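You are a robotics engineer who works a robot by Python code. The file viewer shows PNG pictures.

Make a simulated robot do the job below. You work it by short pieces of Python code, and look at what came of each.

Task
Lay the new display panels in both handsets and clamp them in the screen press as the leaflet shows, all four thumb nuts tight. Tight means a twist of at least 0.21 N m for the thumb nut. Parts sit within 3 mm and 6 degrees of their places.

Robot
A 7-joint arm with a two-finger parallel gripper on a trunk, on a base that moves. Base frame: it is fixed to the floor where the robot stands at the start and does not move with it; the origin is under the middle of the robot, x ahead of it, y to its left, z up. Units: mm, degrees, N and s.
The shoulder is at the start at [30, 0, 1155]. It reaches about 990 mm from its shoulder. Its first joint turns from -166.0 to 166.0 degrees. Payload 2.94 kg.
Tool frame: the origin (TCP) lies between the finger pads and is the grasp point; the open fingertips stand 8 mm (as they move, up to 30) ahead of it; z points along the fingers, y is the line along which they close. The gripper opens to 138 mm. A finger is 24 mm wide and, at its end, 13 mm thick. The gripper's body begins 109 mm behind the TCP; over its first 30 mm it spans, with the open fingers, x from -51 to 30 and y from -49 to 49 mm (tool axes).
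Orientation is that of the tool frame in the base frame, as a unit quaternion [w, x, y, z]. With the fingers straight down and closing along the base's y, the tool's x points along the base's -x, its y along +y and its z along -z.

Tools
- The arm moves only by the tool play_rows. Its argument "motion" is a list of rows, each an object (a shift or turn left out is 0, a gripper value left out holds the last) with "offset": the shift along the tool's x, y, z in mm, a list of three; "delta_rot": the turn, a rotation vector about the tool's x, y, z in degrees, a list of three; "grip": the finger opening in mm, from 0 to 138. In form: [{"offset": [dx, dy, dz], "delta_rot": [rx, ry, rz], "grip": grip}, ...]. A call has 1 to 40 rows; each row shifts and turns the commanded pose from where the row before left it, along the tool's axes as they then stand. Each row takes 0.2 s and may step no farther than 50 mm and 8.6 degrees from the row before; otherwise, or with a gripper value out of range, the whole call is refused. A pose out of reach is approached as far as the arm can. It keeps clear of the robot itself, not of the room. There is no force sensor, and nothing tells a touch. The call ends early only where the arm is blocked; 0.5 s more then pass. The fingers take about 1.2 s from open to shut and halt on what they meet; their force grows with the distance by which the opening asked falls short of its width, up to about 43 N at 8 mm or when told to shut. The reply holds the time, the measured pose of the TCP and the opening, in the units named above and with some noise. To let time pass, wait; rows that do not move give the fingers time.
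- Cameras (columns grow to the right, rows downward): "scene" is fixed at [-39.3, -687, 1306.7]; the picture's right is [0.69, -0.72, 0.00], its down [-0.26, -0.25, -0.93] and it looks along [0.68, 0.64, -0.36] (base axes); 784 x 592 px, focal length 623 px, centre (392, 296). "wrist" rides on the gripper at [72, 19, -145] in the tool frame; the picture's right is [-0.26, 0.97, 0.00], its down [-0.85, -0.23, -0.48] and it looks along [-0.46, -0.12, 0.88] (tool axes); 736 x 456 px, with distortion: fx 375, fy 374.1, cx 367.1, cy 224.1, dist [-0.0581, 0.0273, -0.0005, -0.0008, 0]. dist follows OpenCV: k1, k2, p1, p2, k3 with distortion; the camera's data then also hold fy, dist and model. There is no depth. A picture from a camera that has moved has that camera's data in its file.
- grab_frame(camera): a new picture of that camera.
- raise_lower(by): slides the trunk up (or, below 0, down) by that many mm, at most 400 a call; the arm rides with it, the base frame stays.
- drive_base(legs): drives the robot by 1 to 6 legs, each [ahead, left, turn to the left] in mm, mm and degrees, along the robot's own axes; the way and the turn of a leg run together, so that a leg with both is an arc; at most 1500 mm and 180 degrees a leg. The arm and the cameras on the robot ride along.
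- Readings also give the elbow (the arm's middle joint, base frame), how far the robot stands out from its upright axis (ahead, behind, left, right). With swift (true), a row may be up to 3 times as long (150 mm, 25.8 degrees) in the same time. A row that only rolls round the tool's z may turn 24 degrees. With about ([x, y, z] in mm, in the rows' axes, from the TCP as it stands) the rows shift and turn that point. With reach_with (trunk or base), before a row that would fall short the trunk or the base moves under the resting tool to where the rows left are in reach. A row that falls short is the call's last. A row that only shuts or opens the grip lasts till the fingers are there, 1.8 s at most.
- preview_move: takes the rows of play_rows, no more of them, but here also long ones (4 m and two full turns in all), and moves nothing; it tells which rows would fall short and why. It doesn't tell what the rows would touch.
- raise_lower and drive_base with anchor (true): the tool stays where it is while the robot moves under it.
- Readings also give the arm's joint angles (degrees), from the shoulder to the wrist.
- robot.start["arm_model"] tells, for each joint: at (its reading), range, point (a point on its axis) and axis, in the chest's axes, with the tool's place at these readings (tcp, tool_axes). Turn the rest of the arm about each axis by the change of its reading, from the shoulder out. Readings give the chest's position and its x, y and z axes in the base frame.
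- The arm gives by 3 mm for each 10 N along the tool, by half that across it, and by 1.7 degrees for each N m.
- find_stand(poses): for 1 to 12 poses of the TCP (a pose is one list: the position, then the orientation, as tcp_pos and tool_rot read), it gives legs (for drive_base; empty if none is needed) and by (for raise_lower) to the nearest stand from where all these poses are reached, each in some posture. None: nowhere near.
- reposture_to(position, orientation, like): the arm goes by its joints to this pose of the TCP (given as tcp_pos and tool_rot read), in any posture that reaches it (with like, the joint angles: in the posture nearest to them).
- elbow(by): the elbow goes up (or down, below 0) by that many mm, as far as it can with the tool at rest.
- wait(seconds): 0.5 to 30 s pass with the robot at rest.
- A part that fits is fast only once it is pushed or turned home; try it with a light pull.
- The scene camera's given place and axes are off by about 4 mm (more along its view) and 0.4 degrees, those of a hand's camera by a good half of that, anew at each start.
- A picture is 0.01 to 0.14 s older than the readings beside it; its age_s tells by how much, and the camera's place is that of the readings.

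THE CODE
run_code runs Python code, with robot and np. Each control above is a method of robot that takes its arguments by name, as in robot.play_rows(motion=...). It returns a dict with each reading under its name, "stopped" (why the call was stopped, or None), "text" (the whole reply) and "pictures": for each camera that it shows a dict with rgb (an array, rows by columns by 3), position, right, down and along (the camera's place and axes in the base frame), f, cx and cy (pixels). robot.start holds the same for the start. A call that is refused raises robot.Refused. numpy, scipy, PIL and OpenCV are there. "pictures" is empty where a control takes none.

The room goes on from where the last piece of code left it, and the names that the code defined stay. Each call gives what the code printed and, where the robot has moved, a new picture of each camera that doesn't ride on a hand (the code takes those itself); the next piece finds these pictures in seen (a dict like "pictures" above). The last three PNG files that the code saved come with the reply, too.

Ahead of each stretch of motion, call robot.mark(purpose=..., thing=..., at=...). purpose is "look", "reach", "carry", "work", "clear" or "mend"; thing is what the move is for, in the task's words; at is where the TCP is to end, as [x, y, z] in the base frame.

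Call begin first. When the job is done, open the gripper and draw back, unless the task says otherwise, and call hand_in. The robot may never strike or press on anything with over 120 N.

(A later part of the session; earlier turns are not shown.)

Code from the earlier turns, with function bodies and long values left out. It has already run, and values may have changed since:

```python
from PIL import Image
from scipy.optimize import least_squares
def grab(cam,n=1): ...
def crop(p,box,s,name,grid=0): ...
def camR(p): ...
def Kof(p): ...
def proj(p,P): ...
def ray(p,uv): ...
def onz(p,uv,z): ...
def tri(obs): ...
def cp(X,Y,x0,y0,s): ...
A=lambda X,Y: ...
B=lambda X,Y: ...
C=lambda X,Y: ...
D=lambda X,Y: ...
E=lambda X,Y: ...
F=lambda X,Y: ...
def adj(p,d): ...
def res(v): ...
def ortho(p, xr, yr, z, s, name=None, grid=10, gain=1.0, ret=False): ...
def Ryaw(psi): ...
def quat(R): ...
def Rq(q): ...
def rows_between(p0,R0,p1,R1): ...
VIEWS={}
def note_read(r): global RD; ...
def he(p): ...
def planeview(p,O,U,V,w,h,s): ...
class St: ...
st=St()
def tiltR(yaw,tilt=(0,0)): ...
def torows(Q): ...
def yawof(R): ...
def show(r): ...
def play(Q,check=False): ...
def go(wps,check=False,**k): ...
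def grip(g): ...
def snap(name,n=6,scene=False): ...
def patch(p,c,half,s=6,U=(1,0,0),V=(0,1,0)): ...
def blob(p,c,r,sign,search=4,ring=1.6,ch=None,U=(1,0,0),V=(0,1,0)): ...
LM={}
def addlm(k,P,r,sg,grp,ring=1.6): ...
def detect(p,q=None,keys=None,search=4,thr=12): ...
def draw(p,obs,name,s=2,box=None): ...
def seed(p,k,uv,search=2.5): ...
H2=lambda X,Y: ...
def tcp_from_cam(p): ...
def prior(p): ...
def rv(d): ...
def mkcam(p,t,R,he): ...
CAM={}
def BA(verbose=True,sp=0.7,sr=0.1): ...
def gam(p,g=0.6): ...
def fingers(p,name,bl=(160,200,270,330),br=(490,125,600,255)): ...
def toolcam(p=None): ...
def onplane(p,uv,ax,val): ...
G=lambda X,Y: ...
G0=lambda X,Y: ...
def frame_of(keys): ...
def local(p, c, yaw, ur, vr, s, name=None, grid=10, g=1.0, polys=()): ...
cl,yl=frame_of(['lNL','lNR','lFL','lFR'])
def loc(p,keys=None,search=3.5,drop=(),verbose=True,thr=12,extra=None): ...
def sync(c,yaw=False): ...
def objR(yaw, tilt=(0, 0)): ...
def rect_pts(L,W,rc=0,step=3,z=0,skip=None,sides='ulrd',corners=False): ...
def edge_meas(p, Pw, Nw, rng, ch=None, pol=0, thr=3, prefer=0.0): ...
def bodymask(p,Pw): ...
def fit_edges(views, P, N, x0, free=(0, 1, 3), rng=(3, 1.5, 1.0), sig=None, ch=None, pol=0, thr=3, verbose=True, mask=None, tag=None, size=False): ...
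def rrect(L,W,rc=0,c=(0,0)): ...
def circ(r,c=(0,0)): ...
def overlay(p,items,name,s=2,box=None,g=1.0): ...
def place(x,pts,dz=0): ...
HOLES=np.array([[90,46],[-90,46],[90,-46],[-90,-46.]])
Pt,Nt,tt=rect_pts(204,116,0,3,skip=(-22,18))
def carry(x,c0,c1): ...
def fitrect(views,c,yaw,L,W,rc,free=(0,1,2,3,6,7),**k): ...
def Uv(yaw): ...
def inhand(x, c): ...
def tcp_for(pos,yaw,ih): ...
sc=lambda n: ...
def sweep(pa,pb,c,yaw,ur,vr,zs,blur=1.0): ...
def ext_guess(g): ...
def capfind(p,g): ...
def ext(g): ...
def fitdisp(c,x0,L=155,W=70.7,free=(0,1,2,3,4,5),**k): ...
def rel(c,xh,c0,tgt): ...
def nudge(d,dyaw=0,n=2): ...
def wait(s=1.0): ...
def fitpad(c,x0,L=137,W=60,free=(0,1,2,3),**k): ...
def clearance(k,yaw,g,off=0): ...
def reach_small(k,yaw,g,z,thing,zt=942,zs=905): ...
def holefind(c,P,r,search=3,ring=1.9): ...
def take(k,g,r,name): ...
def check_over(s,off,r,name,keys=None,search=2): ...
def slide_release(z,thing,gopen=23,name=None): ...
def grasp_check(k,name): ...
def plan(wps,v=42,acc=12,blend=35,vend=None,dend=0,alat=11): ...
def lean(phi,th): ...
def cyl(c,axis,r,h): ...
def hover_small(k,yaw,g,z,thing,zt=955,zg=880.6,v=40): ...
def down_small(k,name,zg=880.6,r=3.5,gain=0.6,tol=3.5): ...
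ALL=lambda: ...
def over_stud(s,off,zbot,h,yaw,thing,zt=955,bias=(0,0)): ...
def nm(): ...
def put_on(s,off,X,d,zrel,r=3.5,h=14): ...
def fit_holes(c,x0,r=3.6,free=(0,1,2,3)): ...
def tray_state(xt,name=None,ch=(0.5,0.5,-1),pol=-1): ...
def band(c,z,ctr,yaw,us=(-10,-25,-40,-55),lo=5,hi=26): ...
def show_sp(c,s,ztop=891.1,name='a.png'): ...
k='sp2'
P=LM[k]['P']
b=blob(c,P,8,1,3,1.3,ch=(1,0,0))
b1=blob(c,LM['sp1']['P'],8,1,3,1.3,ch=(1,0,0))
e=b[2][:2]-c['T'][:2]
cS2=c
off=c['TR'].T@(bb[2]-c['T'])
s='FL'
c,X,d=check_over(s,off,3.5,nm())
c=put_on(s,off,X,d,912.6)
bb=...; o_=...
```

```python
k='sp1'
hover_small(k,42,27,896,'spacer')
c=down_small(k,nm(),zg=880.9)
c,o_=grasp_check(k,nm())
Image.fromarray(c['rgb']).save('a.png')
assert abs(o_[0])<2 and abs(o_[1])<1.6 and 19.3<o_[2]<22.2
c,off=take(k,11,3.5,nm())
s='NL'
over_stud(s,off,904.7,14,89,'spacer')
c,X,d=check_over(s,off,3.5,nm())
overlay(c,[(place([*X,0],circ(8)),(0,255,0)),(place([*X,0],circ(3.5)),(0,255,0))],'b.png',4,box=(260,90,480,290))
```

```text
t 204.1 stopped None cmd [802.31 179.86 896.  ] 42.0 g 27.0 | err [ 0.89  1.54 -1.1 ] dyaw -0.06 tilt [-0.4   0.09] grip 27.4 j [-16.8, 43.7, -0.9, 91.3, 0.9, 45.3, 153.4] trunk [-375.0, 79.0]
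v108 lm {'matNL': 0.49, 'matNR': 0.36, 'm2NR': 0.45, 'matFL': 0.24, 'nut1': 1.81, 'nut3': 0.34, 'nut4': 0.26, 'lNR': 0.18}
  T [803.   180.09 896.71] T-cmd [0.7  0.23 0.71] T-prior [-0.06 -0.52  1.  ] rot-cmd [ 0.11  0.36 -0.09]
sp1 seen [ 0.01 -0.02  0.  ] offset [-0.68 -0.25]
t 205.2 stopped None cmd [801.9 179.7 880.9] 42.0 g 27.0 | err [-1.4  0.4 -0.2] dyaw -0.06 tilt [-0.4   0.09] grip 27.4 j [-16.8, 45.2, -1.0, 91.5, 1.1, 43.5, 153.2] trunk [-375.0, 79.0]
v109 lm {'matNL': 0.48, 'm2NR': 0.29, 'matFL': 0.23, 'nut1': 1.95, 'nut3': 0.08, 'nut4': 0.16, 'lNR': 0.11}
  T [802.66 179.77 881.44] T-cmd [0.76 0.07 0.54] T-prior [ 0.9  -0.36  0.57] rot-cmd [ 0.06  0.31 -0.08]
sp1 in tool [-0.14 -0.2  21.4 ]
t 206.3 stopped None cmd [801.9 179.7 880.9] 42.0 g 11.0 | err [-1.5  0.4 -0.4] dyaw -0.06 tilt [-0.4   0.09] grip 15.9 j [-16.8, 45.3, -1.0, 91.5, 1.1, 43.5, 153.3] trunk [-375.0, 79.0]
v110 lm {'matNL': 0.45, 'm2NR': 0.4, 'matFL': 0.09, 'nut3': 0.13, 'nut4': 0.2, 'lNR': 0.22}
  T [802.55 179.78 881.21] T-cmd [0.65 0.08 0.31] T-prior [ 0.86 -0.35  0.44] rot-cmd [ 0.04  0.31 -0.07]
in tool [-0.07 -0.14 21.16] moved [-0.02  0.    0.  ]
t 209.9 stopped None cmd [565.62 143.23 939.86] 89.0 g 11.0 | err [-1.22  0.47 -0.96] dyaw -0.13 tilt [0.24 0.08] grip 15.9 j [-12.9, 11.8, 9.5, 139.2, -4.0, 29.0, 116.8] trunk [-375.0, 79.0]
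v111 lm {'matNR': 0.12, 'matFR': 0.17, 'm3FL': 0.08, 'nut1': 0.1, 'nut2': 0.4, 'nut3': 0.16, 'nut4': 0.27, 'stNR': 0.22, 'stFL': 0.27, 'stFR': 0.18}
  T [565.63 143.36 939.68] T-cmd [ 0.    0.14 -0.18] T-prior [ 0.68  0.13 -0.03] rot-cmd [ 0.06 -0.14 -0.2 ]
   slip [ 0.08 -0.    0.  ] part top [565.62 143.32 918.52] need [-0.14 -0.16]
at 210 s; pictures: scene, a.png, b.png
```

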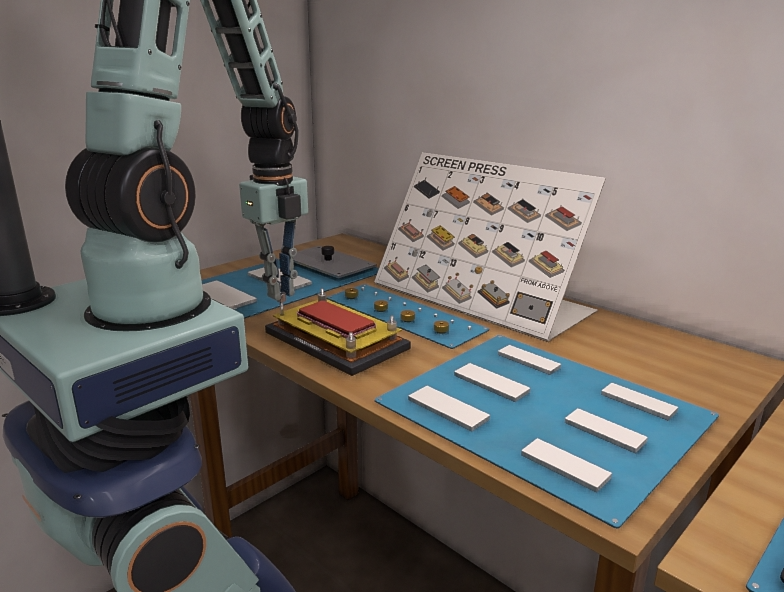

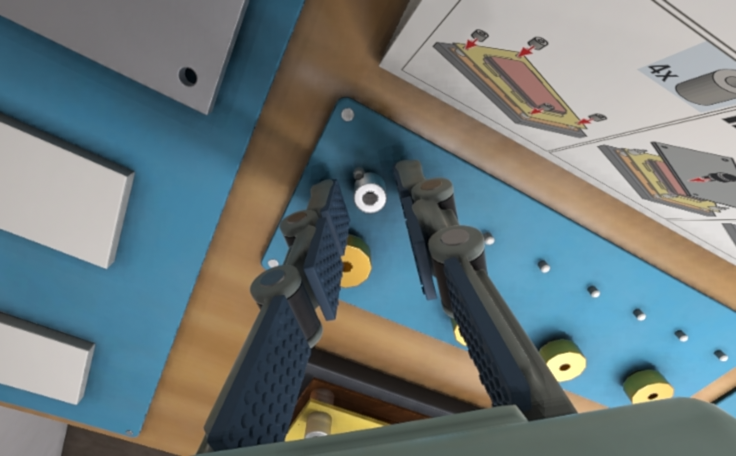

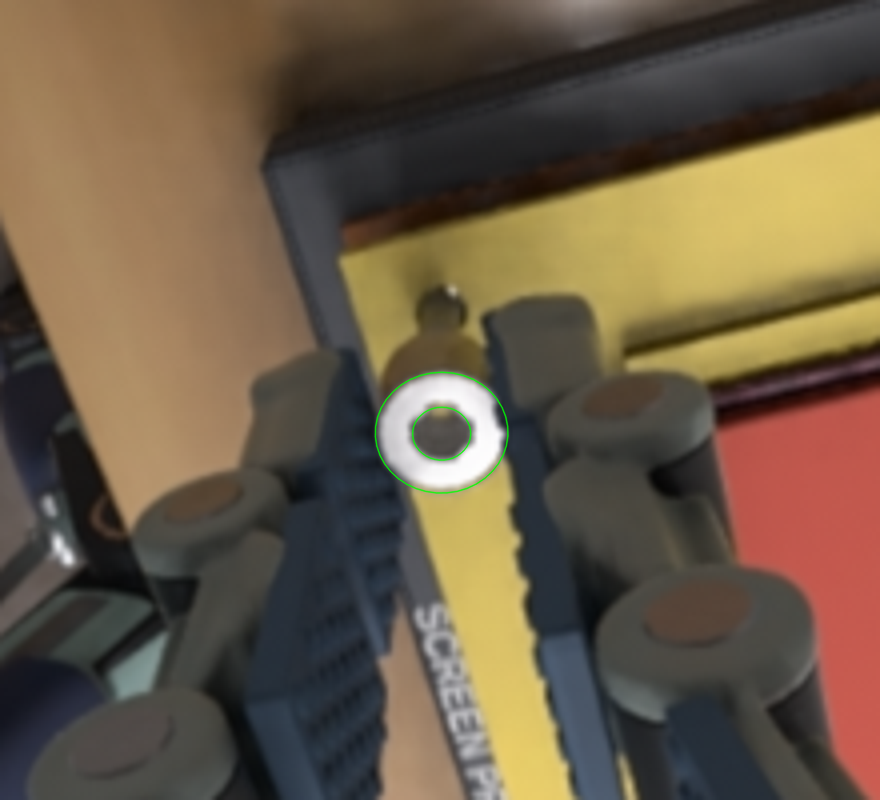

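```python
c=put_on(s,off,X,d,913.1)
show_sp(c,s)
print({k:LM[k]['P'] for k in LM if k.startswith('l')})
print(cl,yl)
crop(seen['scene'],(270,225,390,295),10,'b.png',grid=10)
vis=[]
for n_,cc in CAM.items():
    if 'dist' in cc:
        P_=np.array([866,362.7,885.]); 
        if (P_-cc['position'])@cc['along']>30:
            u=proj(cc,P_)[0]
            cam_=(P_-cc['position'])@camR(cc).T
            if 10<u[0]<726 and 10<u[1]<400 and np.hypot(*cam_[:2])<1.4*cam_[2]: vis.append((n_,u.round(),round(float(np.linalg.norm(P_-cc['position'])))))
print(vis)
```

```text
t 211.0 stopped None cmd [565.54 143.13 933.64] 89.0 g 11.0 | err [-1.34  0.07  0.06] dyaw -0.13 tilt [ 0.16 -0.  ] grip 15.9 j [-13.2, 12.7, 9.3, 139.4, -4.3, 28.0, 117.2] trunk [-375.0, 79.0]
v112 lm {'matNR': 0.14, 'matFR': 0.22, 'm3FL': 0.02, 'nut1': 0.14, 'nut2': 0.42, 'nut3': 0.17, 'nut4': 0.3, 'stNR': 0.16, 'stFL': 0.21, 'stFR': 0.29}
  T [565.87 143.46 934.02] T-cmd [0.34 0.33 0.38] T-prior [ 0.77  0.29 -0.19] rot-cmd [ 0.02 -0.1  -0.24]
   slip [0.11 0.06 0.  ] part top [565.88 143.47 912.86] need [-0.4  -0.31]
t 212.1 stopped None cmd [565.54 143.13 913.1 ] 89.0 g 11.0 | err [-1.54  0.37  0.9 ] dyaw -0.13 tilt [ 0.16 -0.  ] grip 15.9 j [-14.0, 16.1, 8.4, 140.0, -5.7, 24.1, 118.3] trunk [-375.0, 79.0]
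t 212.6 stopped None cmd [565.54 143.13 913.1 ] 89.0 g 23.0 | err [-0.44 -0.03  0.4 ] dyaw -0.13 tilt [ 0.16 -0.  ] grip 23.3 j [-14.1, 16.2, 8.3, 140.0, -5.7, 23.9, 118.4] trunk [-375.0, 79.0]
v113 lm {'matNR': 0.09, 'm3FL': 0.35, 'nut2': 0.32, 'nut3': 0.17, 'nut4': 0.24, 'stNL': 0.18, 'stFL': 0.24, 'stFR': 1.02}
  T [565.39 142.72 913.24] T-cmd [-0.15 -0.41  0.14] T-prior [ 0.32 -0.27 -0.3 ] rot-cmd [ 0.02 -0.09 -0.25]
{'lNR': array([817.92, 273.31, 859.73]), 'lNL': array([821.45, 453.32, 859.75]), 'lFR': array([909.99, 271.34, 859.76]), 'lFL': array([913.79, 452.15, 859.75])}
[866.61 362.57 859.61] 88.8535696820243
[('w0', array([594., 336.]), 715), ('w1', array([578., 205.]), 549), ('v59', array([688., 133.]), 210)]
at 213 s; pictures: scene, a.png, b.png
```

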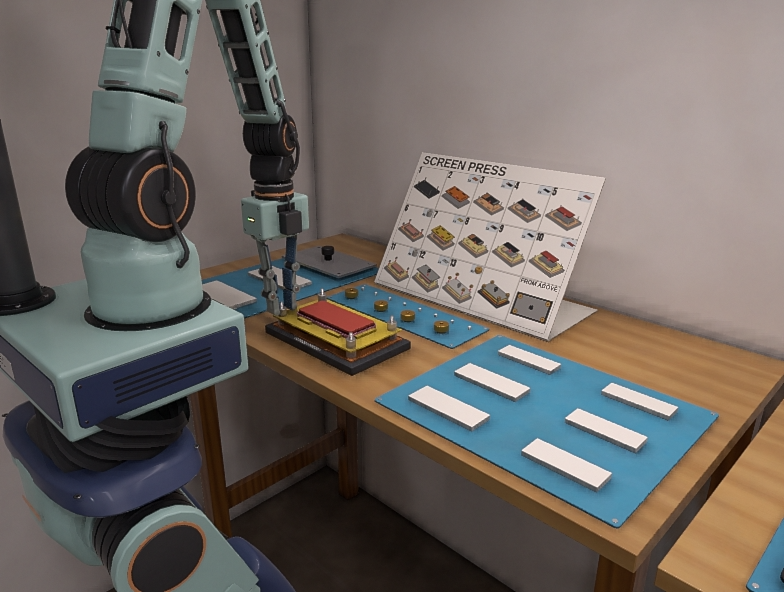

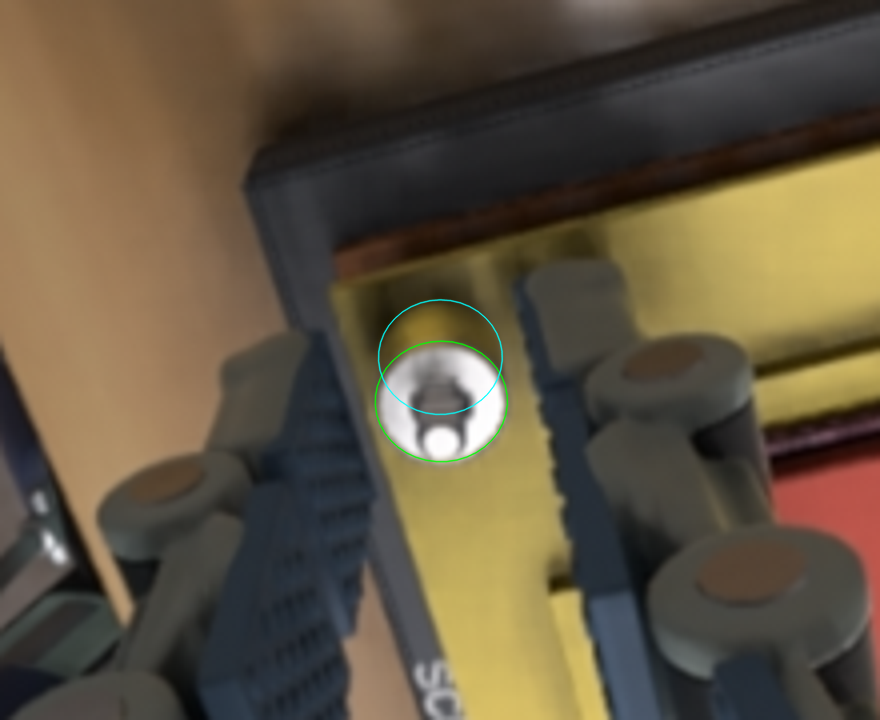

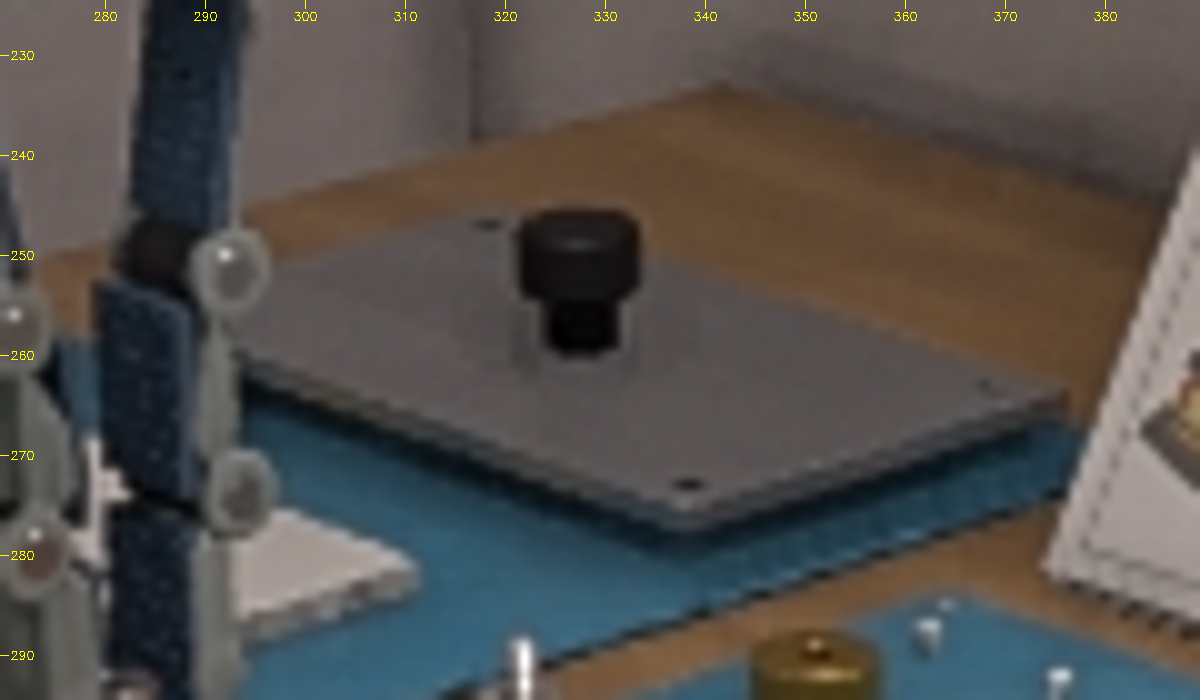

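```python
cl,yl=frame_of(['lNR','lNL','lFR','lFL']); print(cl,yl)
it=[(place([cl[0],cl[1],z,0],circ(r)),(0,255,0)) for z,r in((889.7,14),(875.7,14),(859.7,8.5))]
S_=dict(CAM['scene'],rgb=seen['scene']['rgb'])
overlay(S_,it,'a.png',16,box=(305,235,350,270),g=0.6)
overlay(CAM['v59'],it,'b.png',6,box=(600,60,736,210),g=0.6)
overlay(CAM['w1'],it,'c.png',14,box=(550,180,605,235),g=0.6)
```

```text
[865.79 362.53 859.75] 88.83606474053248
at 213 s; pictures: a.png, b.png, c.png
```

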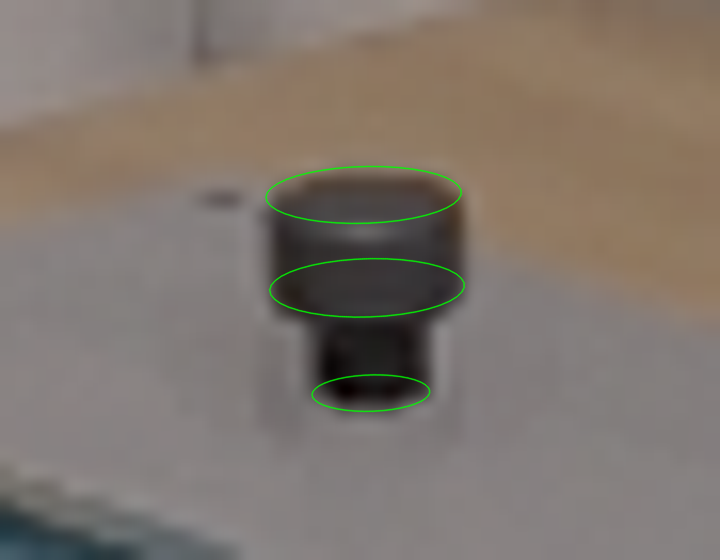

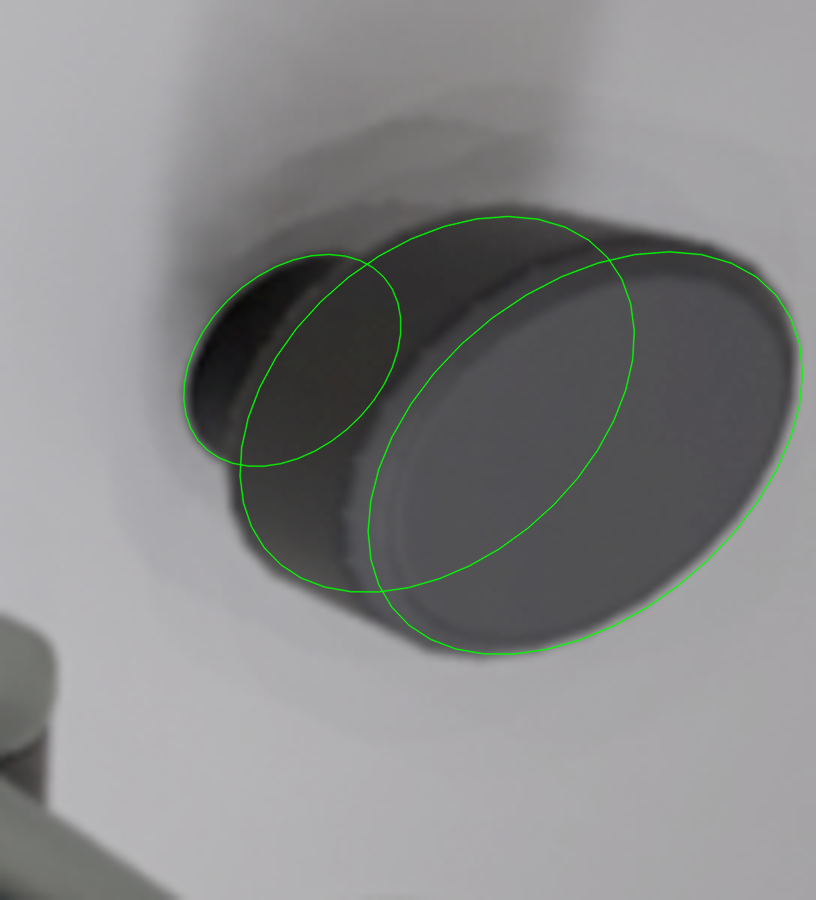

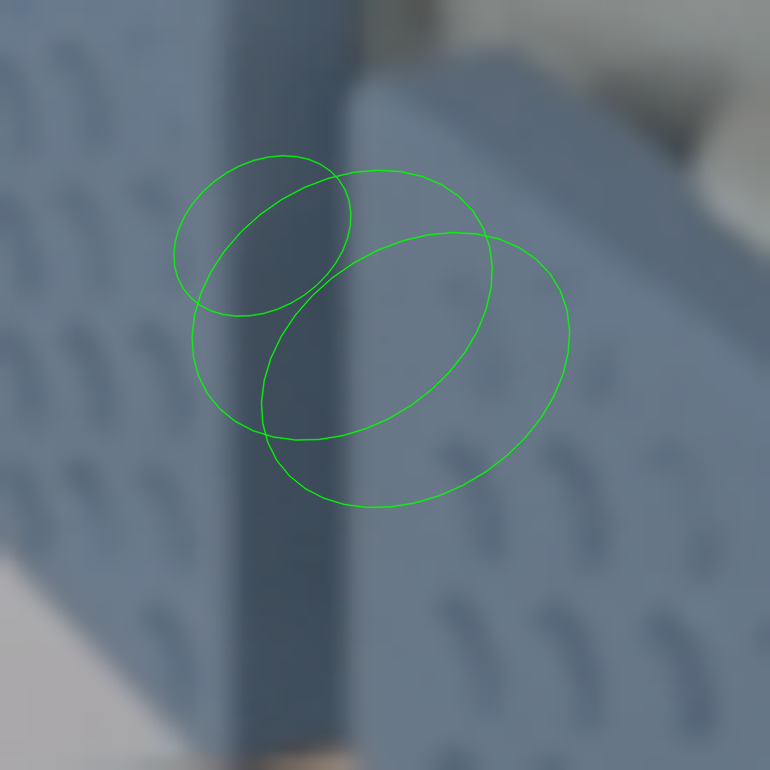

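```python
p=st.p.copy()
robot.mark(purpose='reach',thing='lid',at=[cl[0],cl[1],898.5])
go([dict(p=[p[0],p[1],958],b=18),dict(p=[cl[0],cl[1],958],yaw=88.85,g=44,b=30),dict(p=[cl[0],cl[1],923])],check=True,v=45,acc=11,vend=8,dend=3)
c=loc(snap(nm(),8),keys=ALL()); cL1=c
it=[(place([cl[0],cl[1],z,0],circ(r)),(0,255,0)) for z,r in((889,14.2),(875,14.2))]+[(place([*cl,yl],rrect(204,116,0.1)),(0,255,0))]
overlay(c,it,'a.png',2)
xl=fit_edges([c],Pt,Nt,[*cl,yl,0,0],free=(0,1,2,3,6,7),rng=(3,1.5,1),ch=(1,0,-1),pol=-1,thr=10,tag=tt)
xl2=fit_holes(c,[*cl,yl])
```

```text
t 216.3 stopped None cmd [865.79 362.53 923.  ] 88.85 g 44.0 | err [0.21 0.07 0.2 ] dyaw -0.15 tilt [ 0.08 -0.24] grip 44.4 j [-26.3, 62.9, 8.6, 48.6, -8.4, 69.0, 124.5] trunk [-375.0, 79.0]
v114 lm {'m2NR': 0.23, 'matFL': 0.3, 'nut1': 0.53, 'lNR': 0.18, 'lNL': 0.03}
  T [866.79 362.45 923.99] T-cmd [ 1.   -0.08  0.99] T-prior [ 0.46 -0.37  0.26] rot-cmd [-0.22  0.01 -0.12]
fit [865.89 362.51 860.14  88.89   0.     0.     0.16   0.35] inl 100/106 med|r| 0.13 d:46/46 l:35/35 r:18/24 u:1/1
holes 2 [865.64 362.4  859.86  88.84] res [ 0. -0.  0. -0.]
at 216 s; pictures: scene, a.png
```

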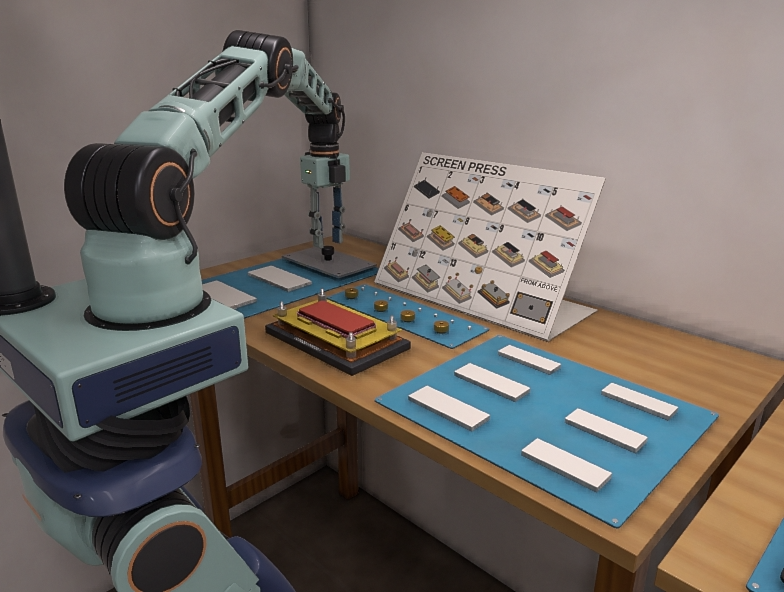

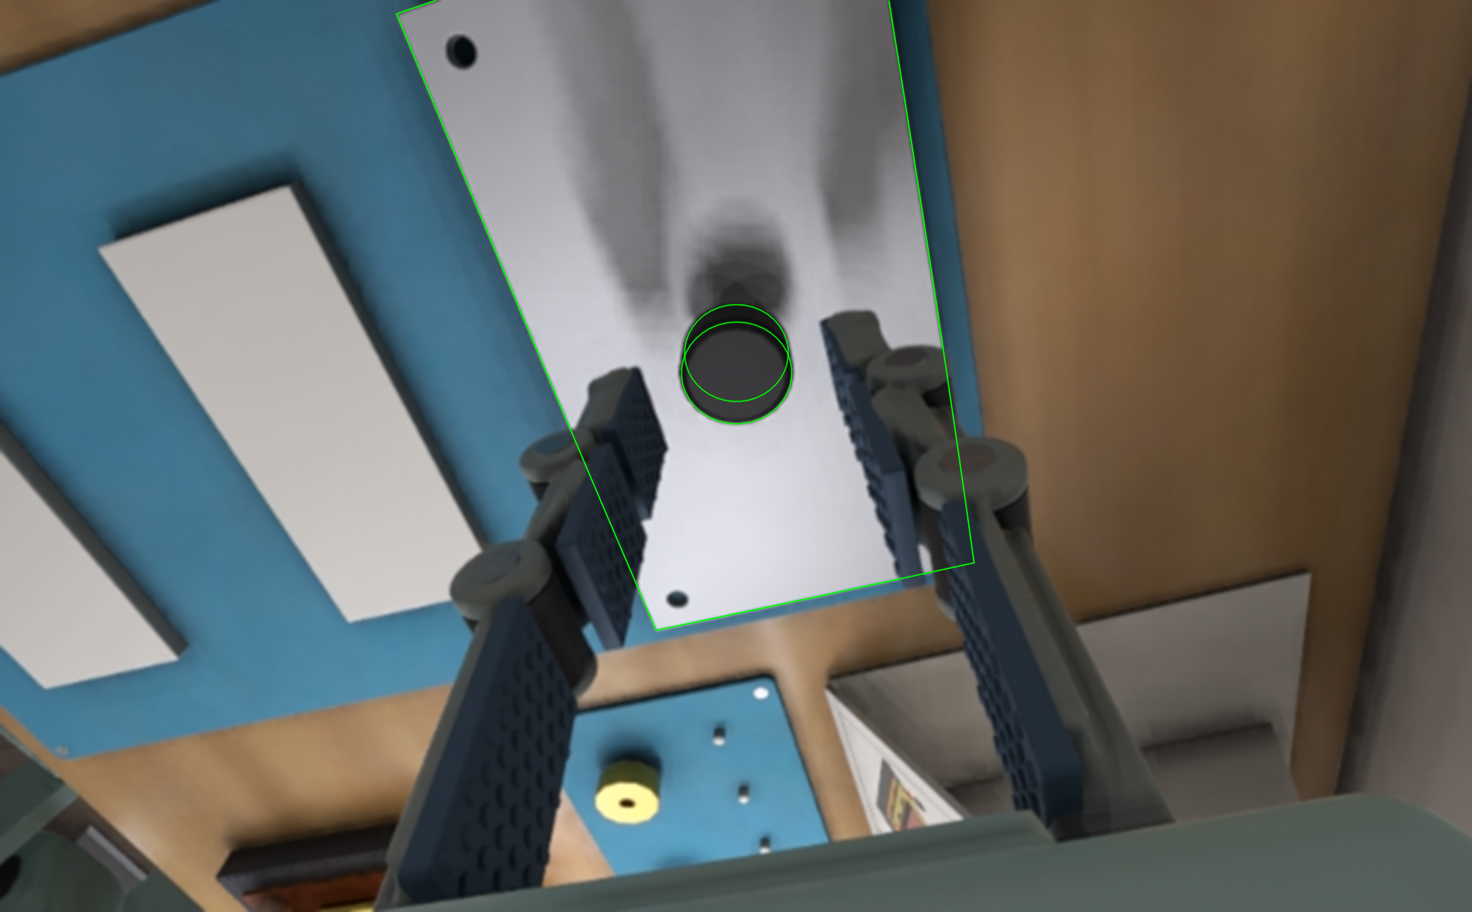

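```python
e=cl[:2]-c['T'][:2]
go([dict(p=[st.p[0]+0.5*e[0],st.p[1]+0.5*e[1],898.0],g=38)],v=10,acc=6)
c=loc(snap(nm(),8),keys=ALL()); cL2=c
o_=c['TR'].T@(cl-c['T']); print('in tool',o_); assert abs(o_[0])<2 and abs(o_[1])<2
grip(18)
for k in ('lNR','lNL','lFR','lFL'): LM[k]['gone']=True
robot.mark(purpose='carry',thing='lid',at=[609.7,52.3,935.5])
p=st.p.copy(); go([dict(p=[p[0],p[1],p[2]+12])],v=7,acc=5)
c=loc(snap(nm(),8),keys=ALL()); cL3=c
x0=carry(np.r_[cl,yl,0,0,0,0],cL2,c)
xl=fit_edges([c],Pt,Nt,x0[:6],free=(0,1,2,3,4,5),rng=(3,1.5,1),sig=[3,3,5,2,5,3,1,1],ch=(1,0,-1),pol=-1,thr=10,tag=tt)
xl2=fit_holes(c,xl[:6]); print(inhand(xl,c),inhand(xl2,c))
overlay(c,[(place(xl[:6],rrect(204,116,0.1)),(0,255,0))]+[(place(xl[:6],circ(3.6,h)),(0,255,0)) for h in HOLES],'a.png',2)
```

```text
t 217.8 stopped None cmd [865.29 362.57 898.  ] 88.85 g 38.0 | err [-0.19 -0.97 -0.7 ] dyaw -0.15 tilt [ 0.08 -0.24] grip 38.5 j [-25.3, 64.6, 11.0, 49.7, -11.1, 66.5, 125.7] trunk [-375.0, 79.0]
v115 lm {'m2NR': 0.03, 'matFL': 0.32, 'nut1': 0.44, 'lNR': 0.18, 'lNL': 0.05}
  T [865.88 362.29 898.52] T-cmd [ 0.59 -0.28  0.52] T-prior [0.45 0.11 0.66] rot-cmd [-0.2  -0.03 -0.14]
in tool [ 0.37 -0.12 38.77]
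t 218.5 stopped None cmd [865.29 362.57 898.  ] 88.85 g 18.0 | err [-0.19 -1.07 -0.6 ] dyaw -0.15 tilt [ 0.08 -0.08] grip 30.3 j [-25.3, 64.6, 11.0, 49.6, -11.0, 66.6, 125.7] trunk [-375.0, 79.0]
t 219.7 stopped None cmd [865.29 362.57 910.  ] 88.85 g 18.0 | err [-0.69 -1.37 -0.4 ] dyaw -0.15 tilt [ 0.08 -0.24] grip 30.3 j [-25.3, 63.5, 11.0, 49.6, -10.8, 67.6, 125.6] trunk [-375.0, 79.0]
v116 lm {'m2NR': 0.01, 'matFL': 0.35, 'nut1': 0.33}
  T [865.79 362.2  910.96] T-cmd [ 0.5  -0.37  0.96] T-prior [0.54 0.36 0.65] rot-cmd [-0.21 -0.01 -0.14]
fit [865.92 361.92 872.93  88.89  -0.19  -0.22   0.     0.  ] inl 68/71 med|r| 0.10 l:30/32 r:38/39
holes 2 [865.74 362.43 872.27  88.92] res [-0. -0. -0. -0.]
(array([-0.13,  0.13, 38.04]), np.float64(0.18078746907116283)) (array([ 0.37, -0.06, 38.69]), np.float64(0.21267529009688246))
at 220 s; pictures: scene, a.png
```

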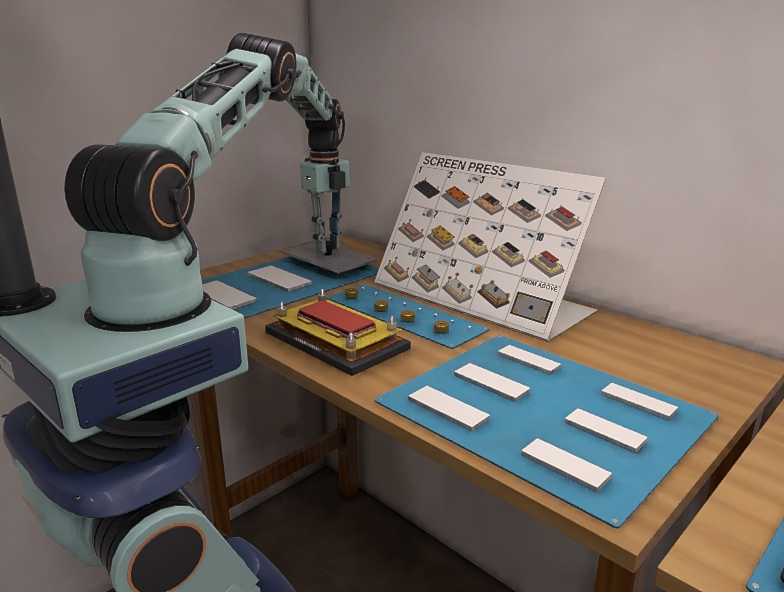

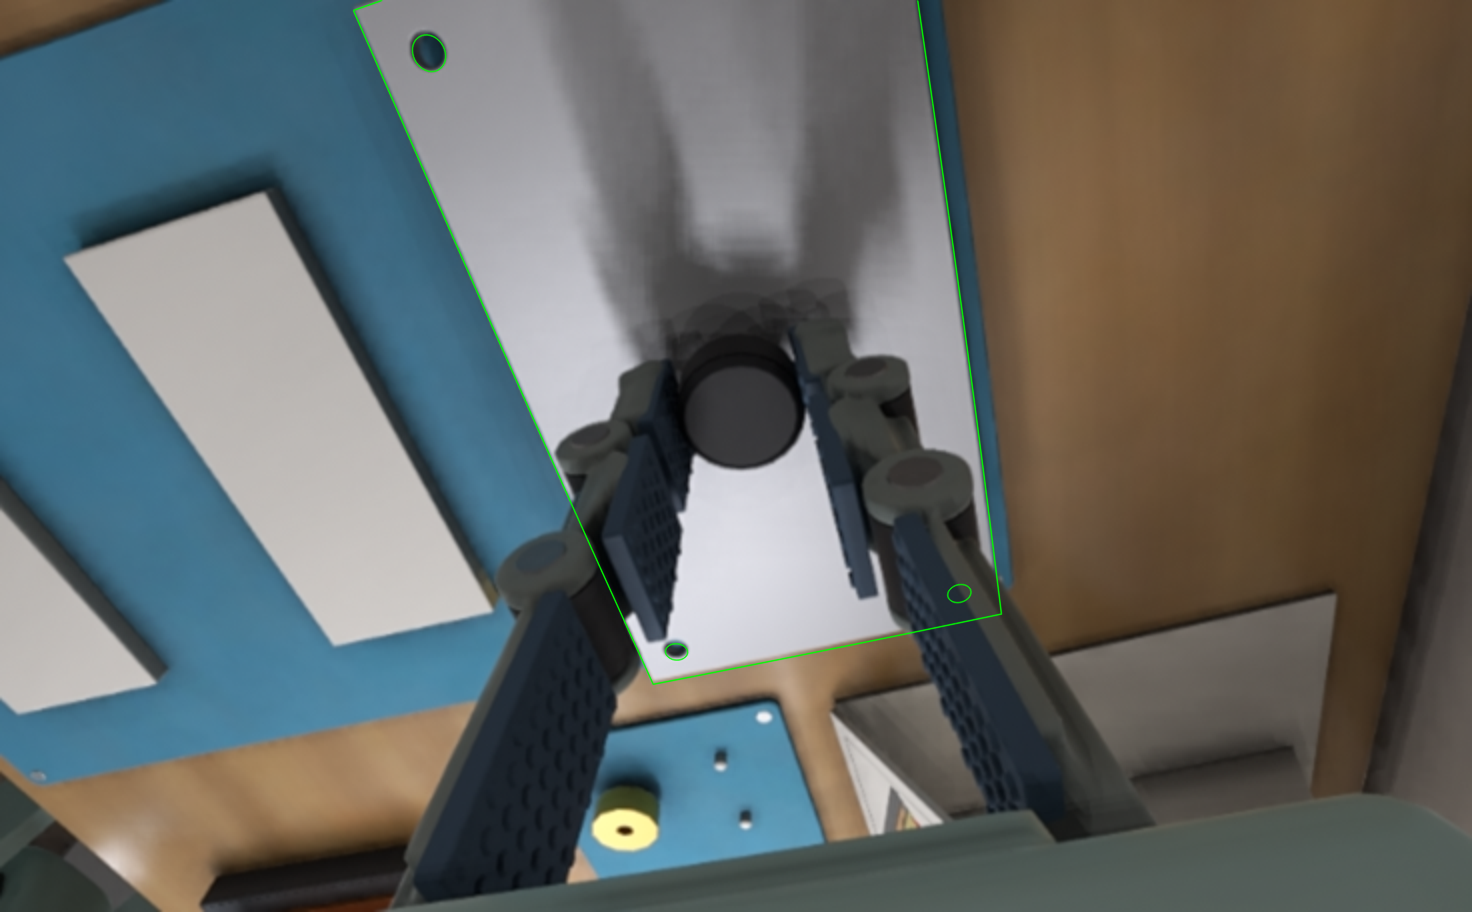

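```python
xL=np.r_[xl2[:4],0,0,0,0]; xL[3]=88.88; ih=inhand(xL,cL3); print(ih)
cs_,ys_=frame_of(['stNL','stNR','stFL','stFR']); lidT=np.array([cs_[0],cs_[1],897.1,ys_,0,0]); print(lidT)
tg,ty=tcp_for([cs_[0],cs_[1],911.6],ys_,ih); p=st.p.copy()
robot.mark(purpose='carry',thing='lid',at=[tg[0],tg[1],tg[2]-14.5])
go([dict(p=[p[0],p[1],935],b=15),dict(p=[770,335,970],b=60),dict(p=[tg[0],tg[1],970],yaw=ty,b=14),dict(p=tg)],check=True,v=30,acc=7,vend=4,dend=5)
c=loc(snap(nm(),8),keys=ALL()); cL4=c
x,d,dy=rel(c,xL,cL3,lidT)
xl2=fit_holes(c,x[:6]); print(inhand(xl2,c))
overlay(c,[(place(x[:6],rrect(204,116,0.1)),(0,255,0))]+[(place(x[:6],circ(3.6,h)),(0,255,0)) for h in HOLES],'a.png',2)
```

```text
(array([ 0.37, -0.06, 38.69]), np.float64(0.16901992801408028))
[609.67  52.31 897.1   88.89   0.     0.  ]
t 224.3 stopped None cmd [609.73  51.94 950.29] 88.72 g 18.0 | err [-0.43 -0.44 -0.89] dyaw -0.09 tilt [-0.24  0.08] grip 30.3 j [3.2, 13.0, 7.6, 134.4, -3.1, 32.9, 98.1] trunk [-375.0, 79.0]
v117 lm {'matNR': 0.04, 'matFR': 0.16, 'm3NL': 0.14, 'm3FL': 0.07, 'nut2': 0.15, 'nut3': 0.09, 'nut4': 0.18, 'stNL': 0.17}
  T [610.59  51.56 949.55] T-cmd [ 0.86 -0.38 -0.75] T-prior [ 0.64 -0.06 -0.91] rot-cmd [-0.06  0.31 -0.07]
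   part [610.32  51.89 910.85  88.82   0.15   0.33] need [-0.65  0.42] dyaw 0.07
holes 2 [610.35  51.78 911.08  88.84] res [-0.  0.  0.  0.]
(array([ 0.26, -0.03, 38.47]), np.float64(0.19154855054352993))
at 224 s; pictures: scene, a.png
```

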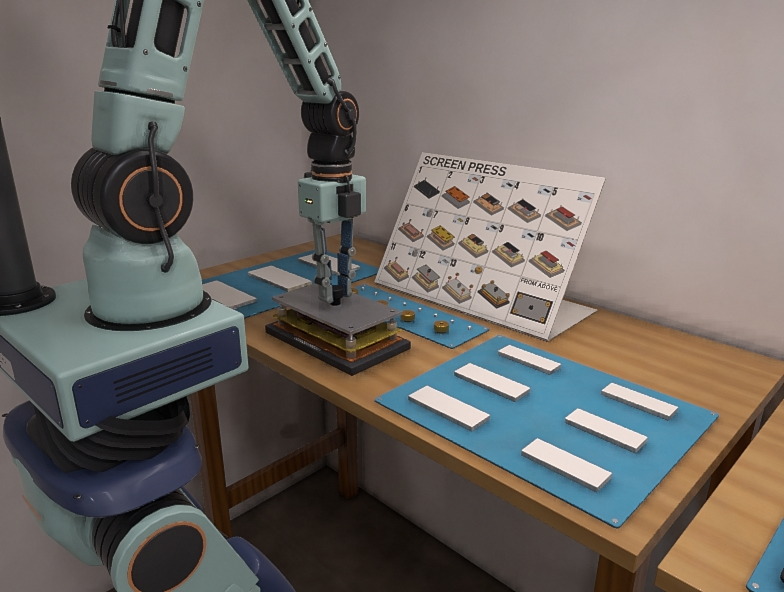

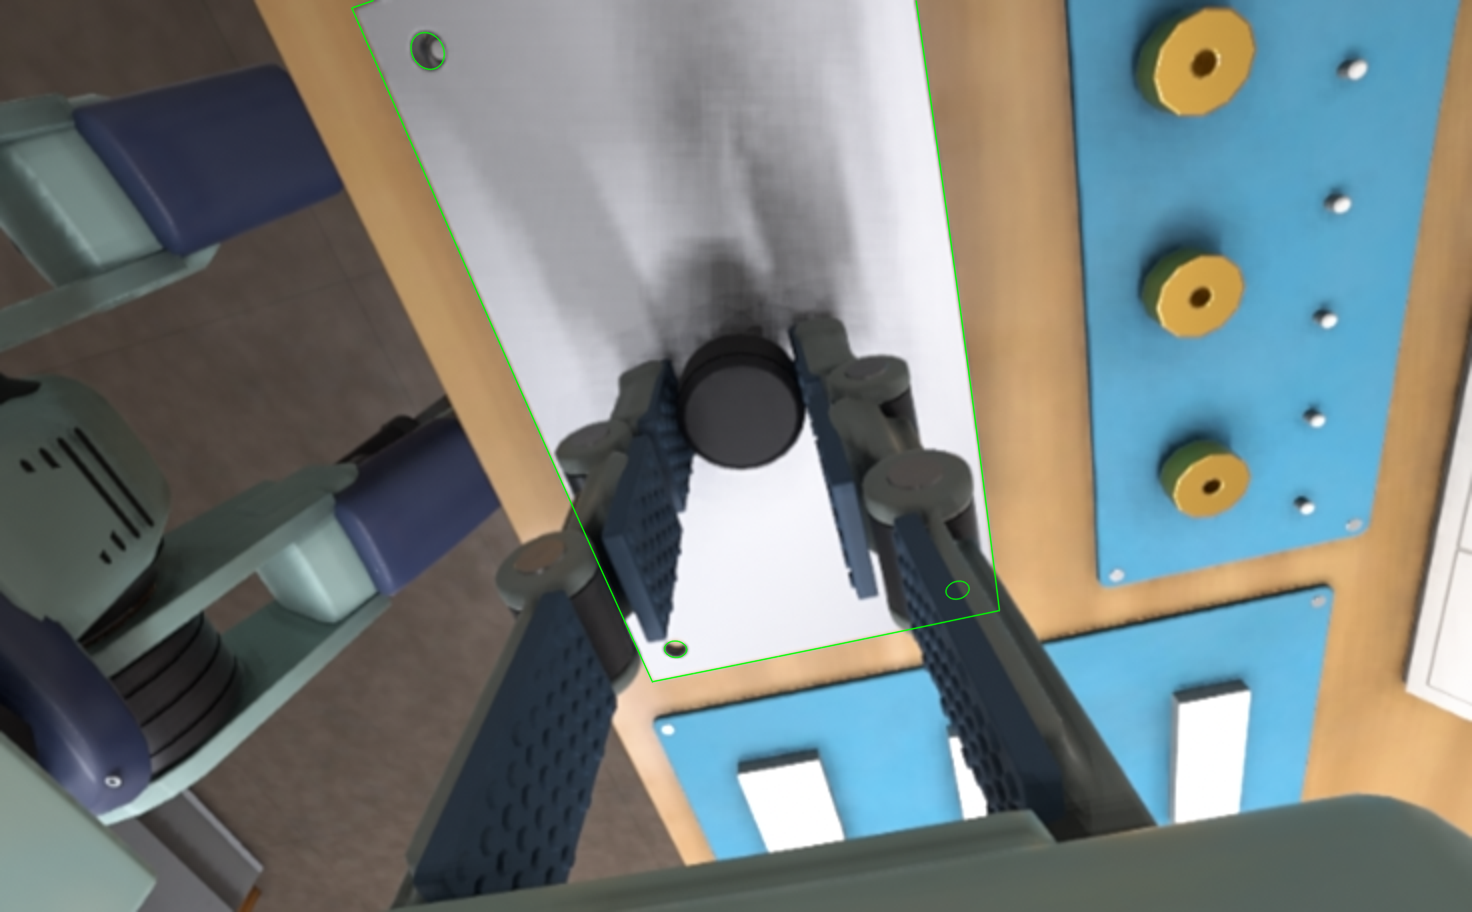

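```python
NS=lambda:[k for k in ALL() if not k.startswith('st')]
c=loc(VIEWS[cL4['name']] if 'cp' in VIEWS[cL4['name']] else cL4,keys=NS()); x,d,dy=rel(c,xL,cL3,lidT)
p=st.p.copy()
play([[p[0]+0.6*d[0],p[1]+0.6*d[1],p[2]-h_,st.yaw,st.g,0,0] for h_ in (0.5,2.2,4.6)])
c=loc(snap(nm(),8),keys=NS()); cL5=c
x,d,dy=rel(c,xL,cL3,lidT)
overlay(c,[(place(x[:6],rrect(204,116,0.1)),(0,255,0))]+[(place(x[:6],circ(3.6,h)),(0,255,0)) for h in HOLES],'a.png',2)
```

```text
v117 lm {'matNR': 0.05, 'matFR': 0.07, 'm3NL': 0.08, 'm3FL': 0.14, 'nut2': 0.1, 'nut3': 0.12, 'nut4': 0.14}
  T [610.25  51.4  949.96] T-cmd [ 0.53 -0.55 -0.33] T-prior [ 0.3  -0.22 -0.5 ] rot-cmd [ 0.04  0.29 -0.01]
   part [610.    51.79 911.27  88.88   0.25   0.3 ] need [-0.33  0.52] dyaw 0.01
t 225.3 stopped None cmd [609.53  52.25 945.69] 88.72 g 18.0 | err [ 0.27  0.55 -0.39] dyaw -0.09 tilt [-0.16  0.16] grip 30.3 j [3.0, 13.8, 7.5, 134.6, -3.4, 32.0, 98.4] trunk [-375.0, 79.0]
v118 lm {'matNR': 0.11, 'matFR': 0.14, 'm3NL': 0.05, 'm3FL': 0.23, 'nut2': 0.22, 'nut3': 0.22, 'nut4': 0.03}
  T [610.33  51.67 945.18] T-cmd [ 0.8  -0.58 -0.51] T-prior [ 0.21 -0.75  0.02] rot-cmd [0.09 0.21 0.01]
   part [610.13  52.1  906.49  88.9    0.3    0.23] need [-0.46  0.21] dyaw -0.01
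at 225 s; pictures: scene, a.png
```

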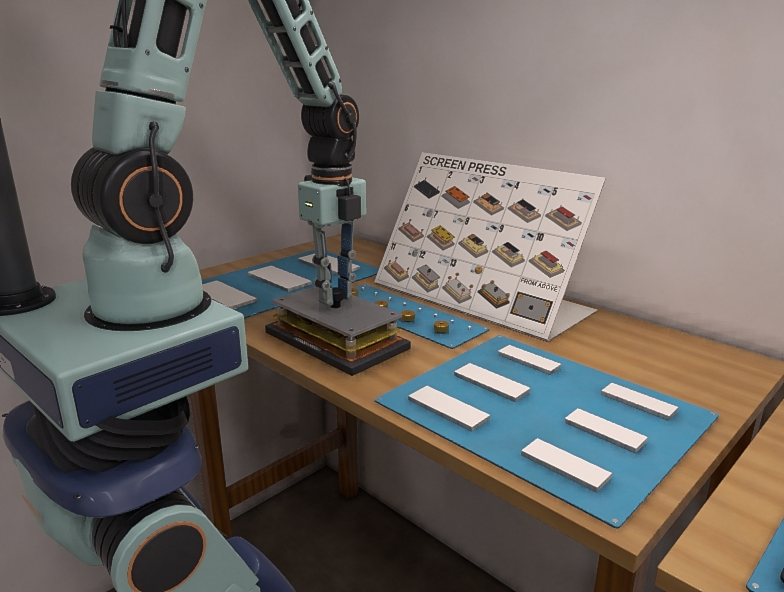

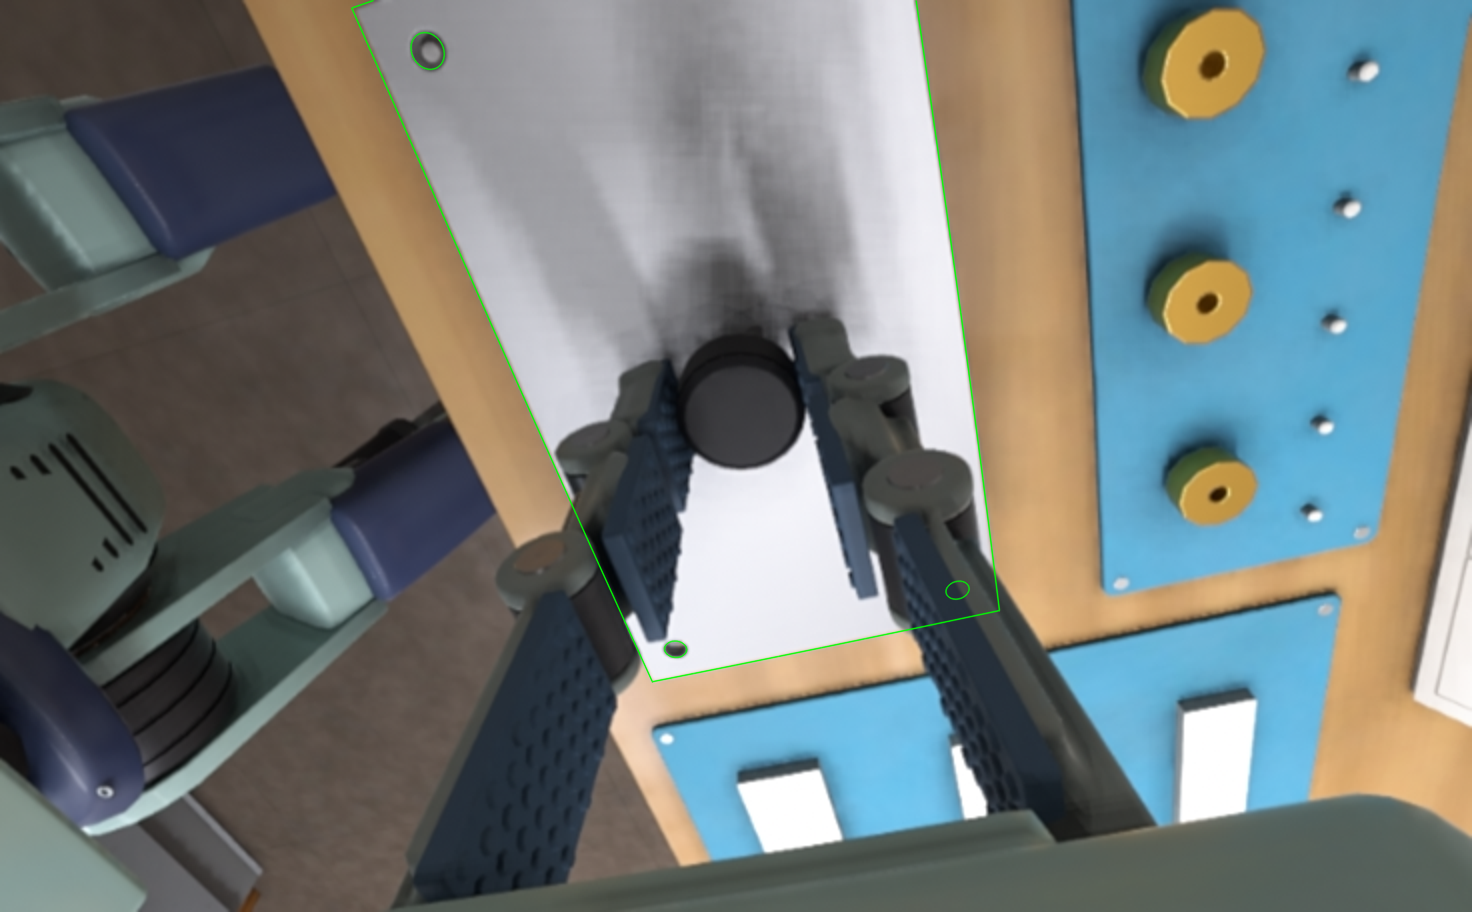

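```python
p=st.p.copy(); D_=x[2]-897.3
play([[p[0]+0.5*d[0],p[1]+0.5*d[1],p[2]-D_*f,st.yaw,st.g,0,0] for f in (0.15,0.4,0.65,0.87,1)])
c=loc(snap(nm(),8),keys=NS()); cL6=c
x,d,dy=rel(c,xL,cL3,lidT)
overlay(c,[(place(x[:6],rrect(204,116,0.1)),(0,255,0))]+[(place(x[:6],circ(3.6,h)),(0,255,0)) for h in HOLES],'a.png',2)
```

```text
t 226.8 stopped None cmd [609.3   52.35 936.51] 88.72 g 18.0 | err [-1.    0.45 -0.21] dyaw -0.09 tilt [-0.16  0.16] grip 30.3 j [2.7, 14.9, 7.3, 135.1, -3.7, 30.4, 98.8] trunk [-375.0, 79.0]
v119 lm {'matNR': 0.19, 'matFR': 0.11, 'm3NL': 0.04, 'm3FL': 0.09, 'nut2': 0.09, 'nut3': 0.08, 'nut4': 0.19}
  T [609.31  52.46 936.92] T-cmd [0.02 0.11 0.41] T-prior [-0.32 -0.14  0.24] rot-cmd [ 0.05  0.2  -0.02]
   part [609.12  52.86 898.23  88.87   0.26   0.21] need [ 0.55 -0.56] dyaw 0.02
at 227 s; pictures: scene, a.png
```

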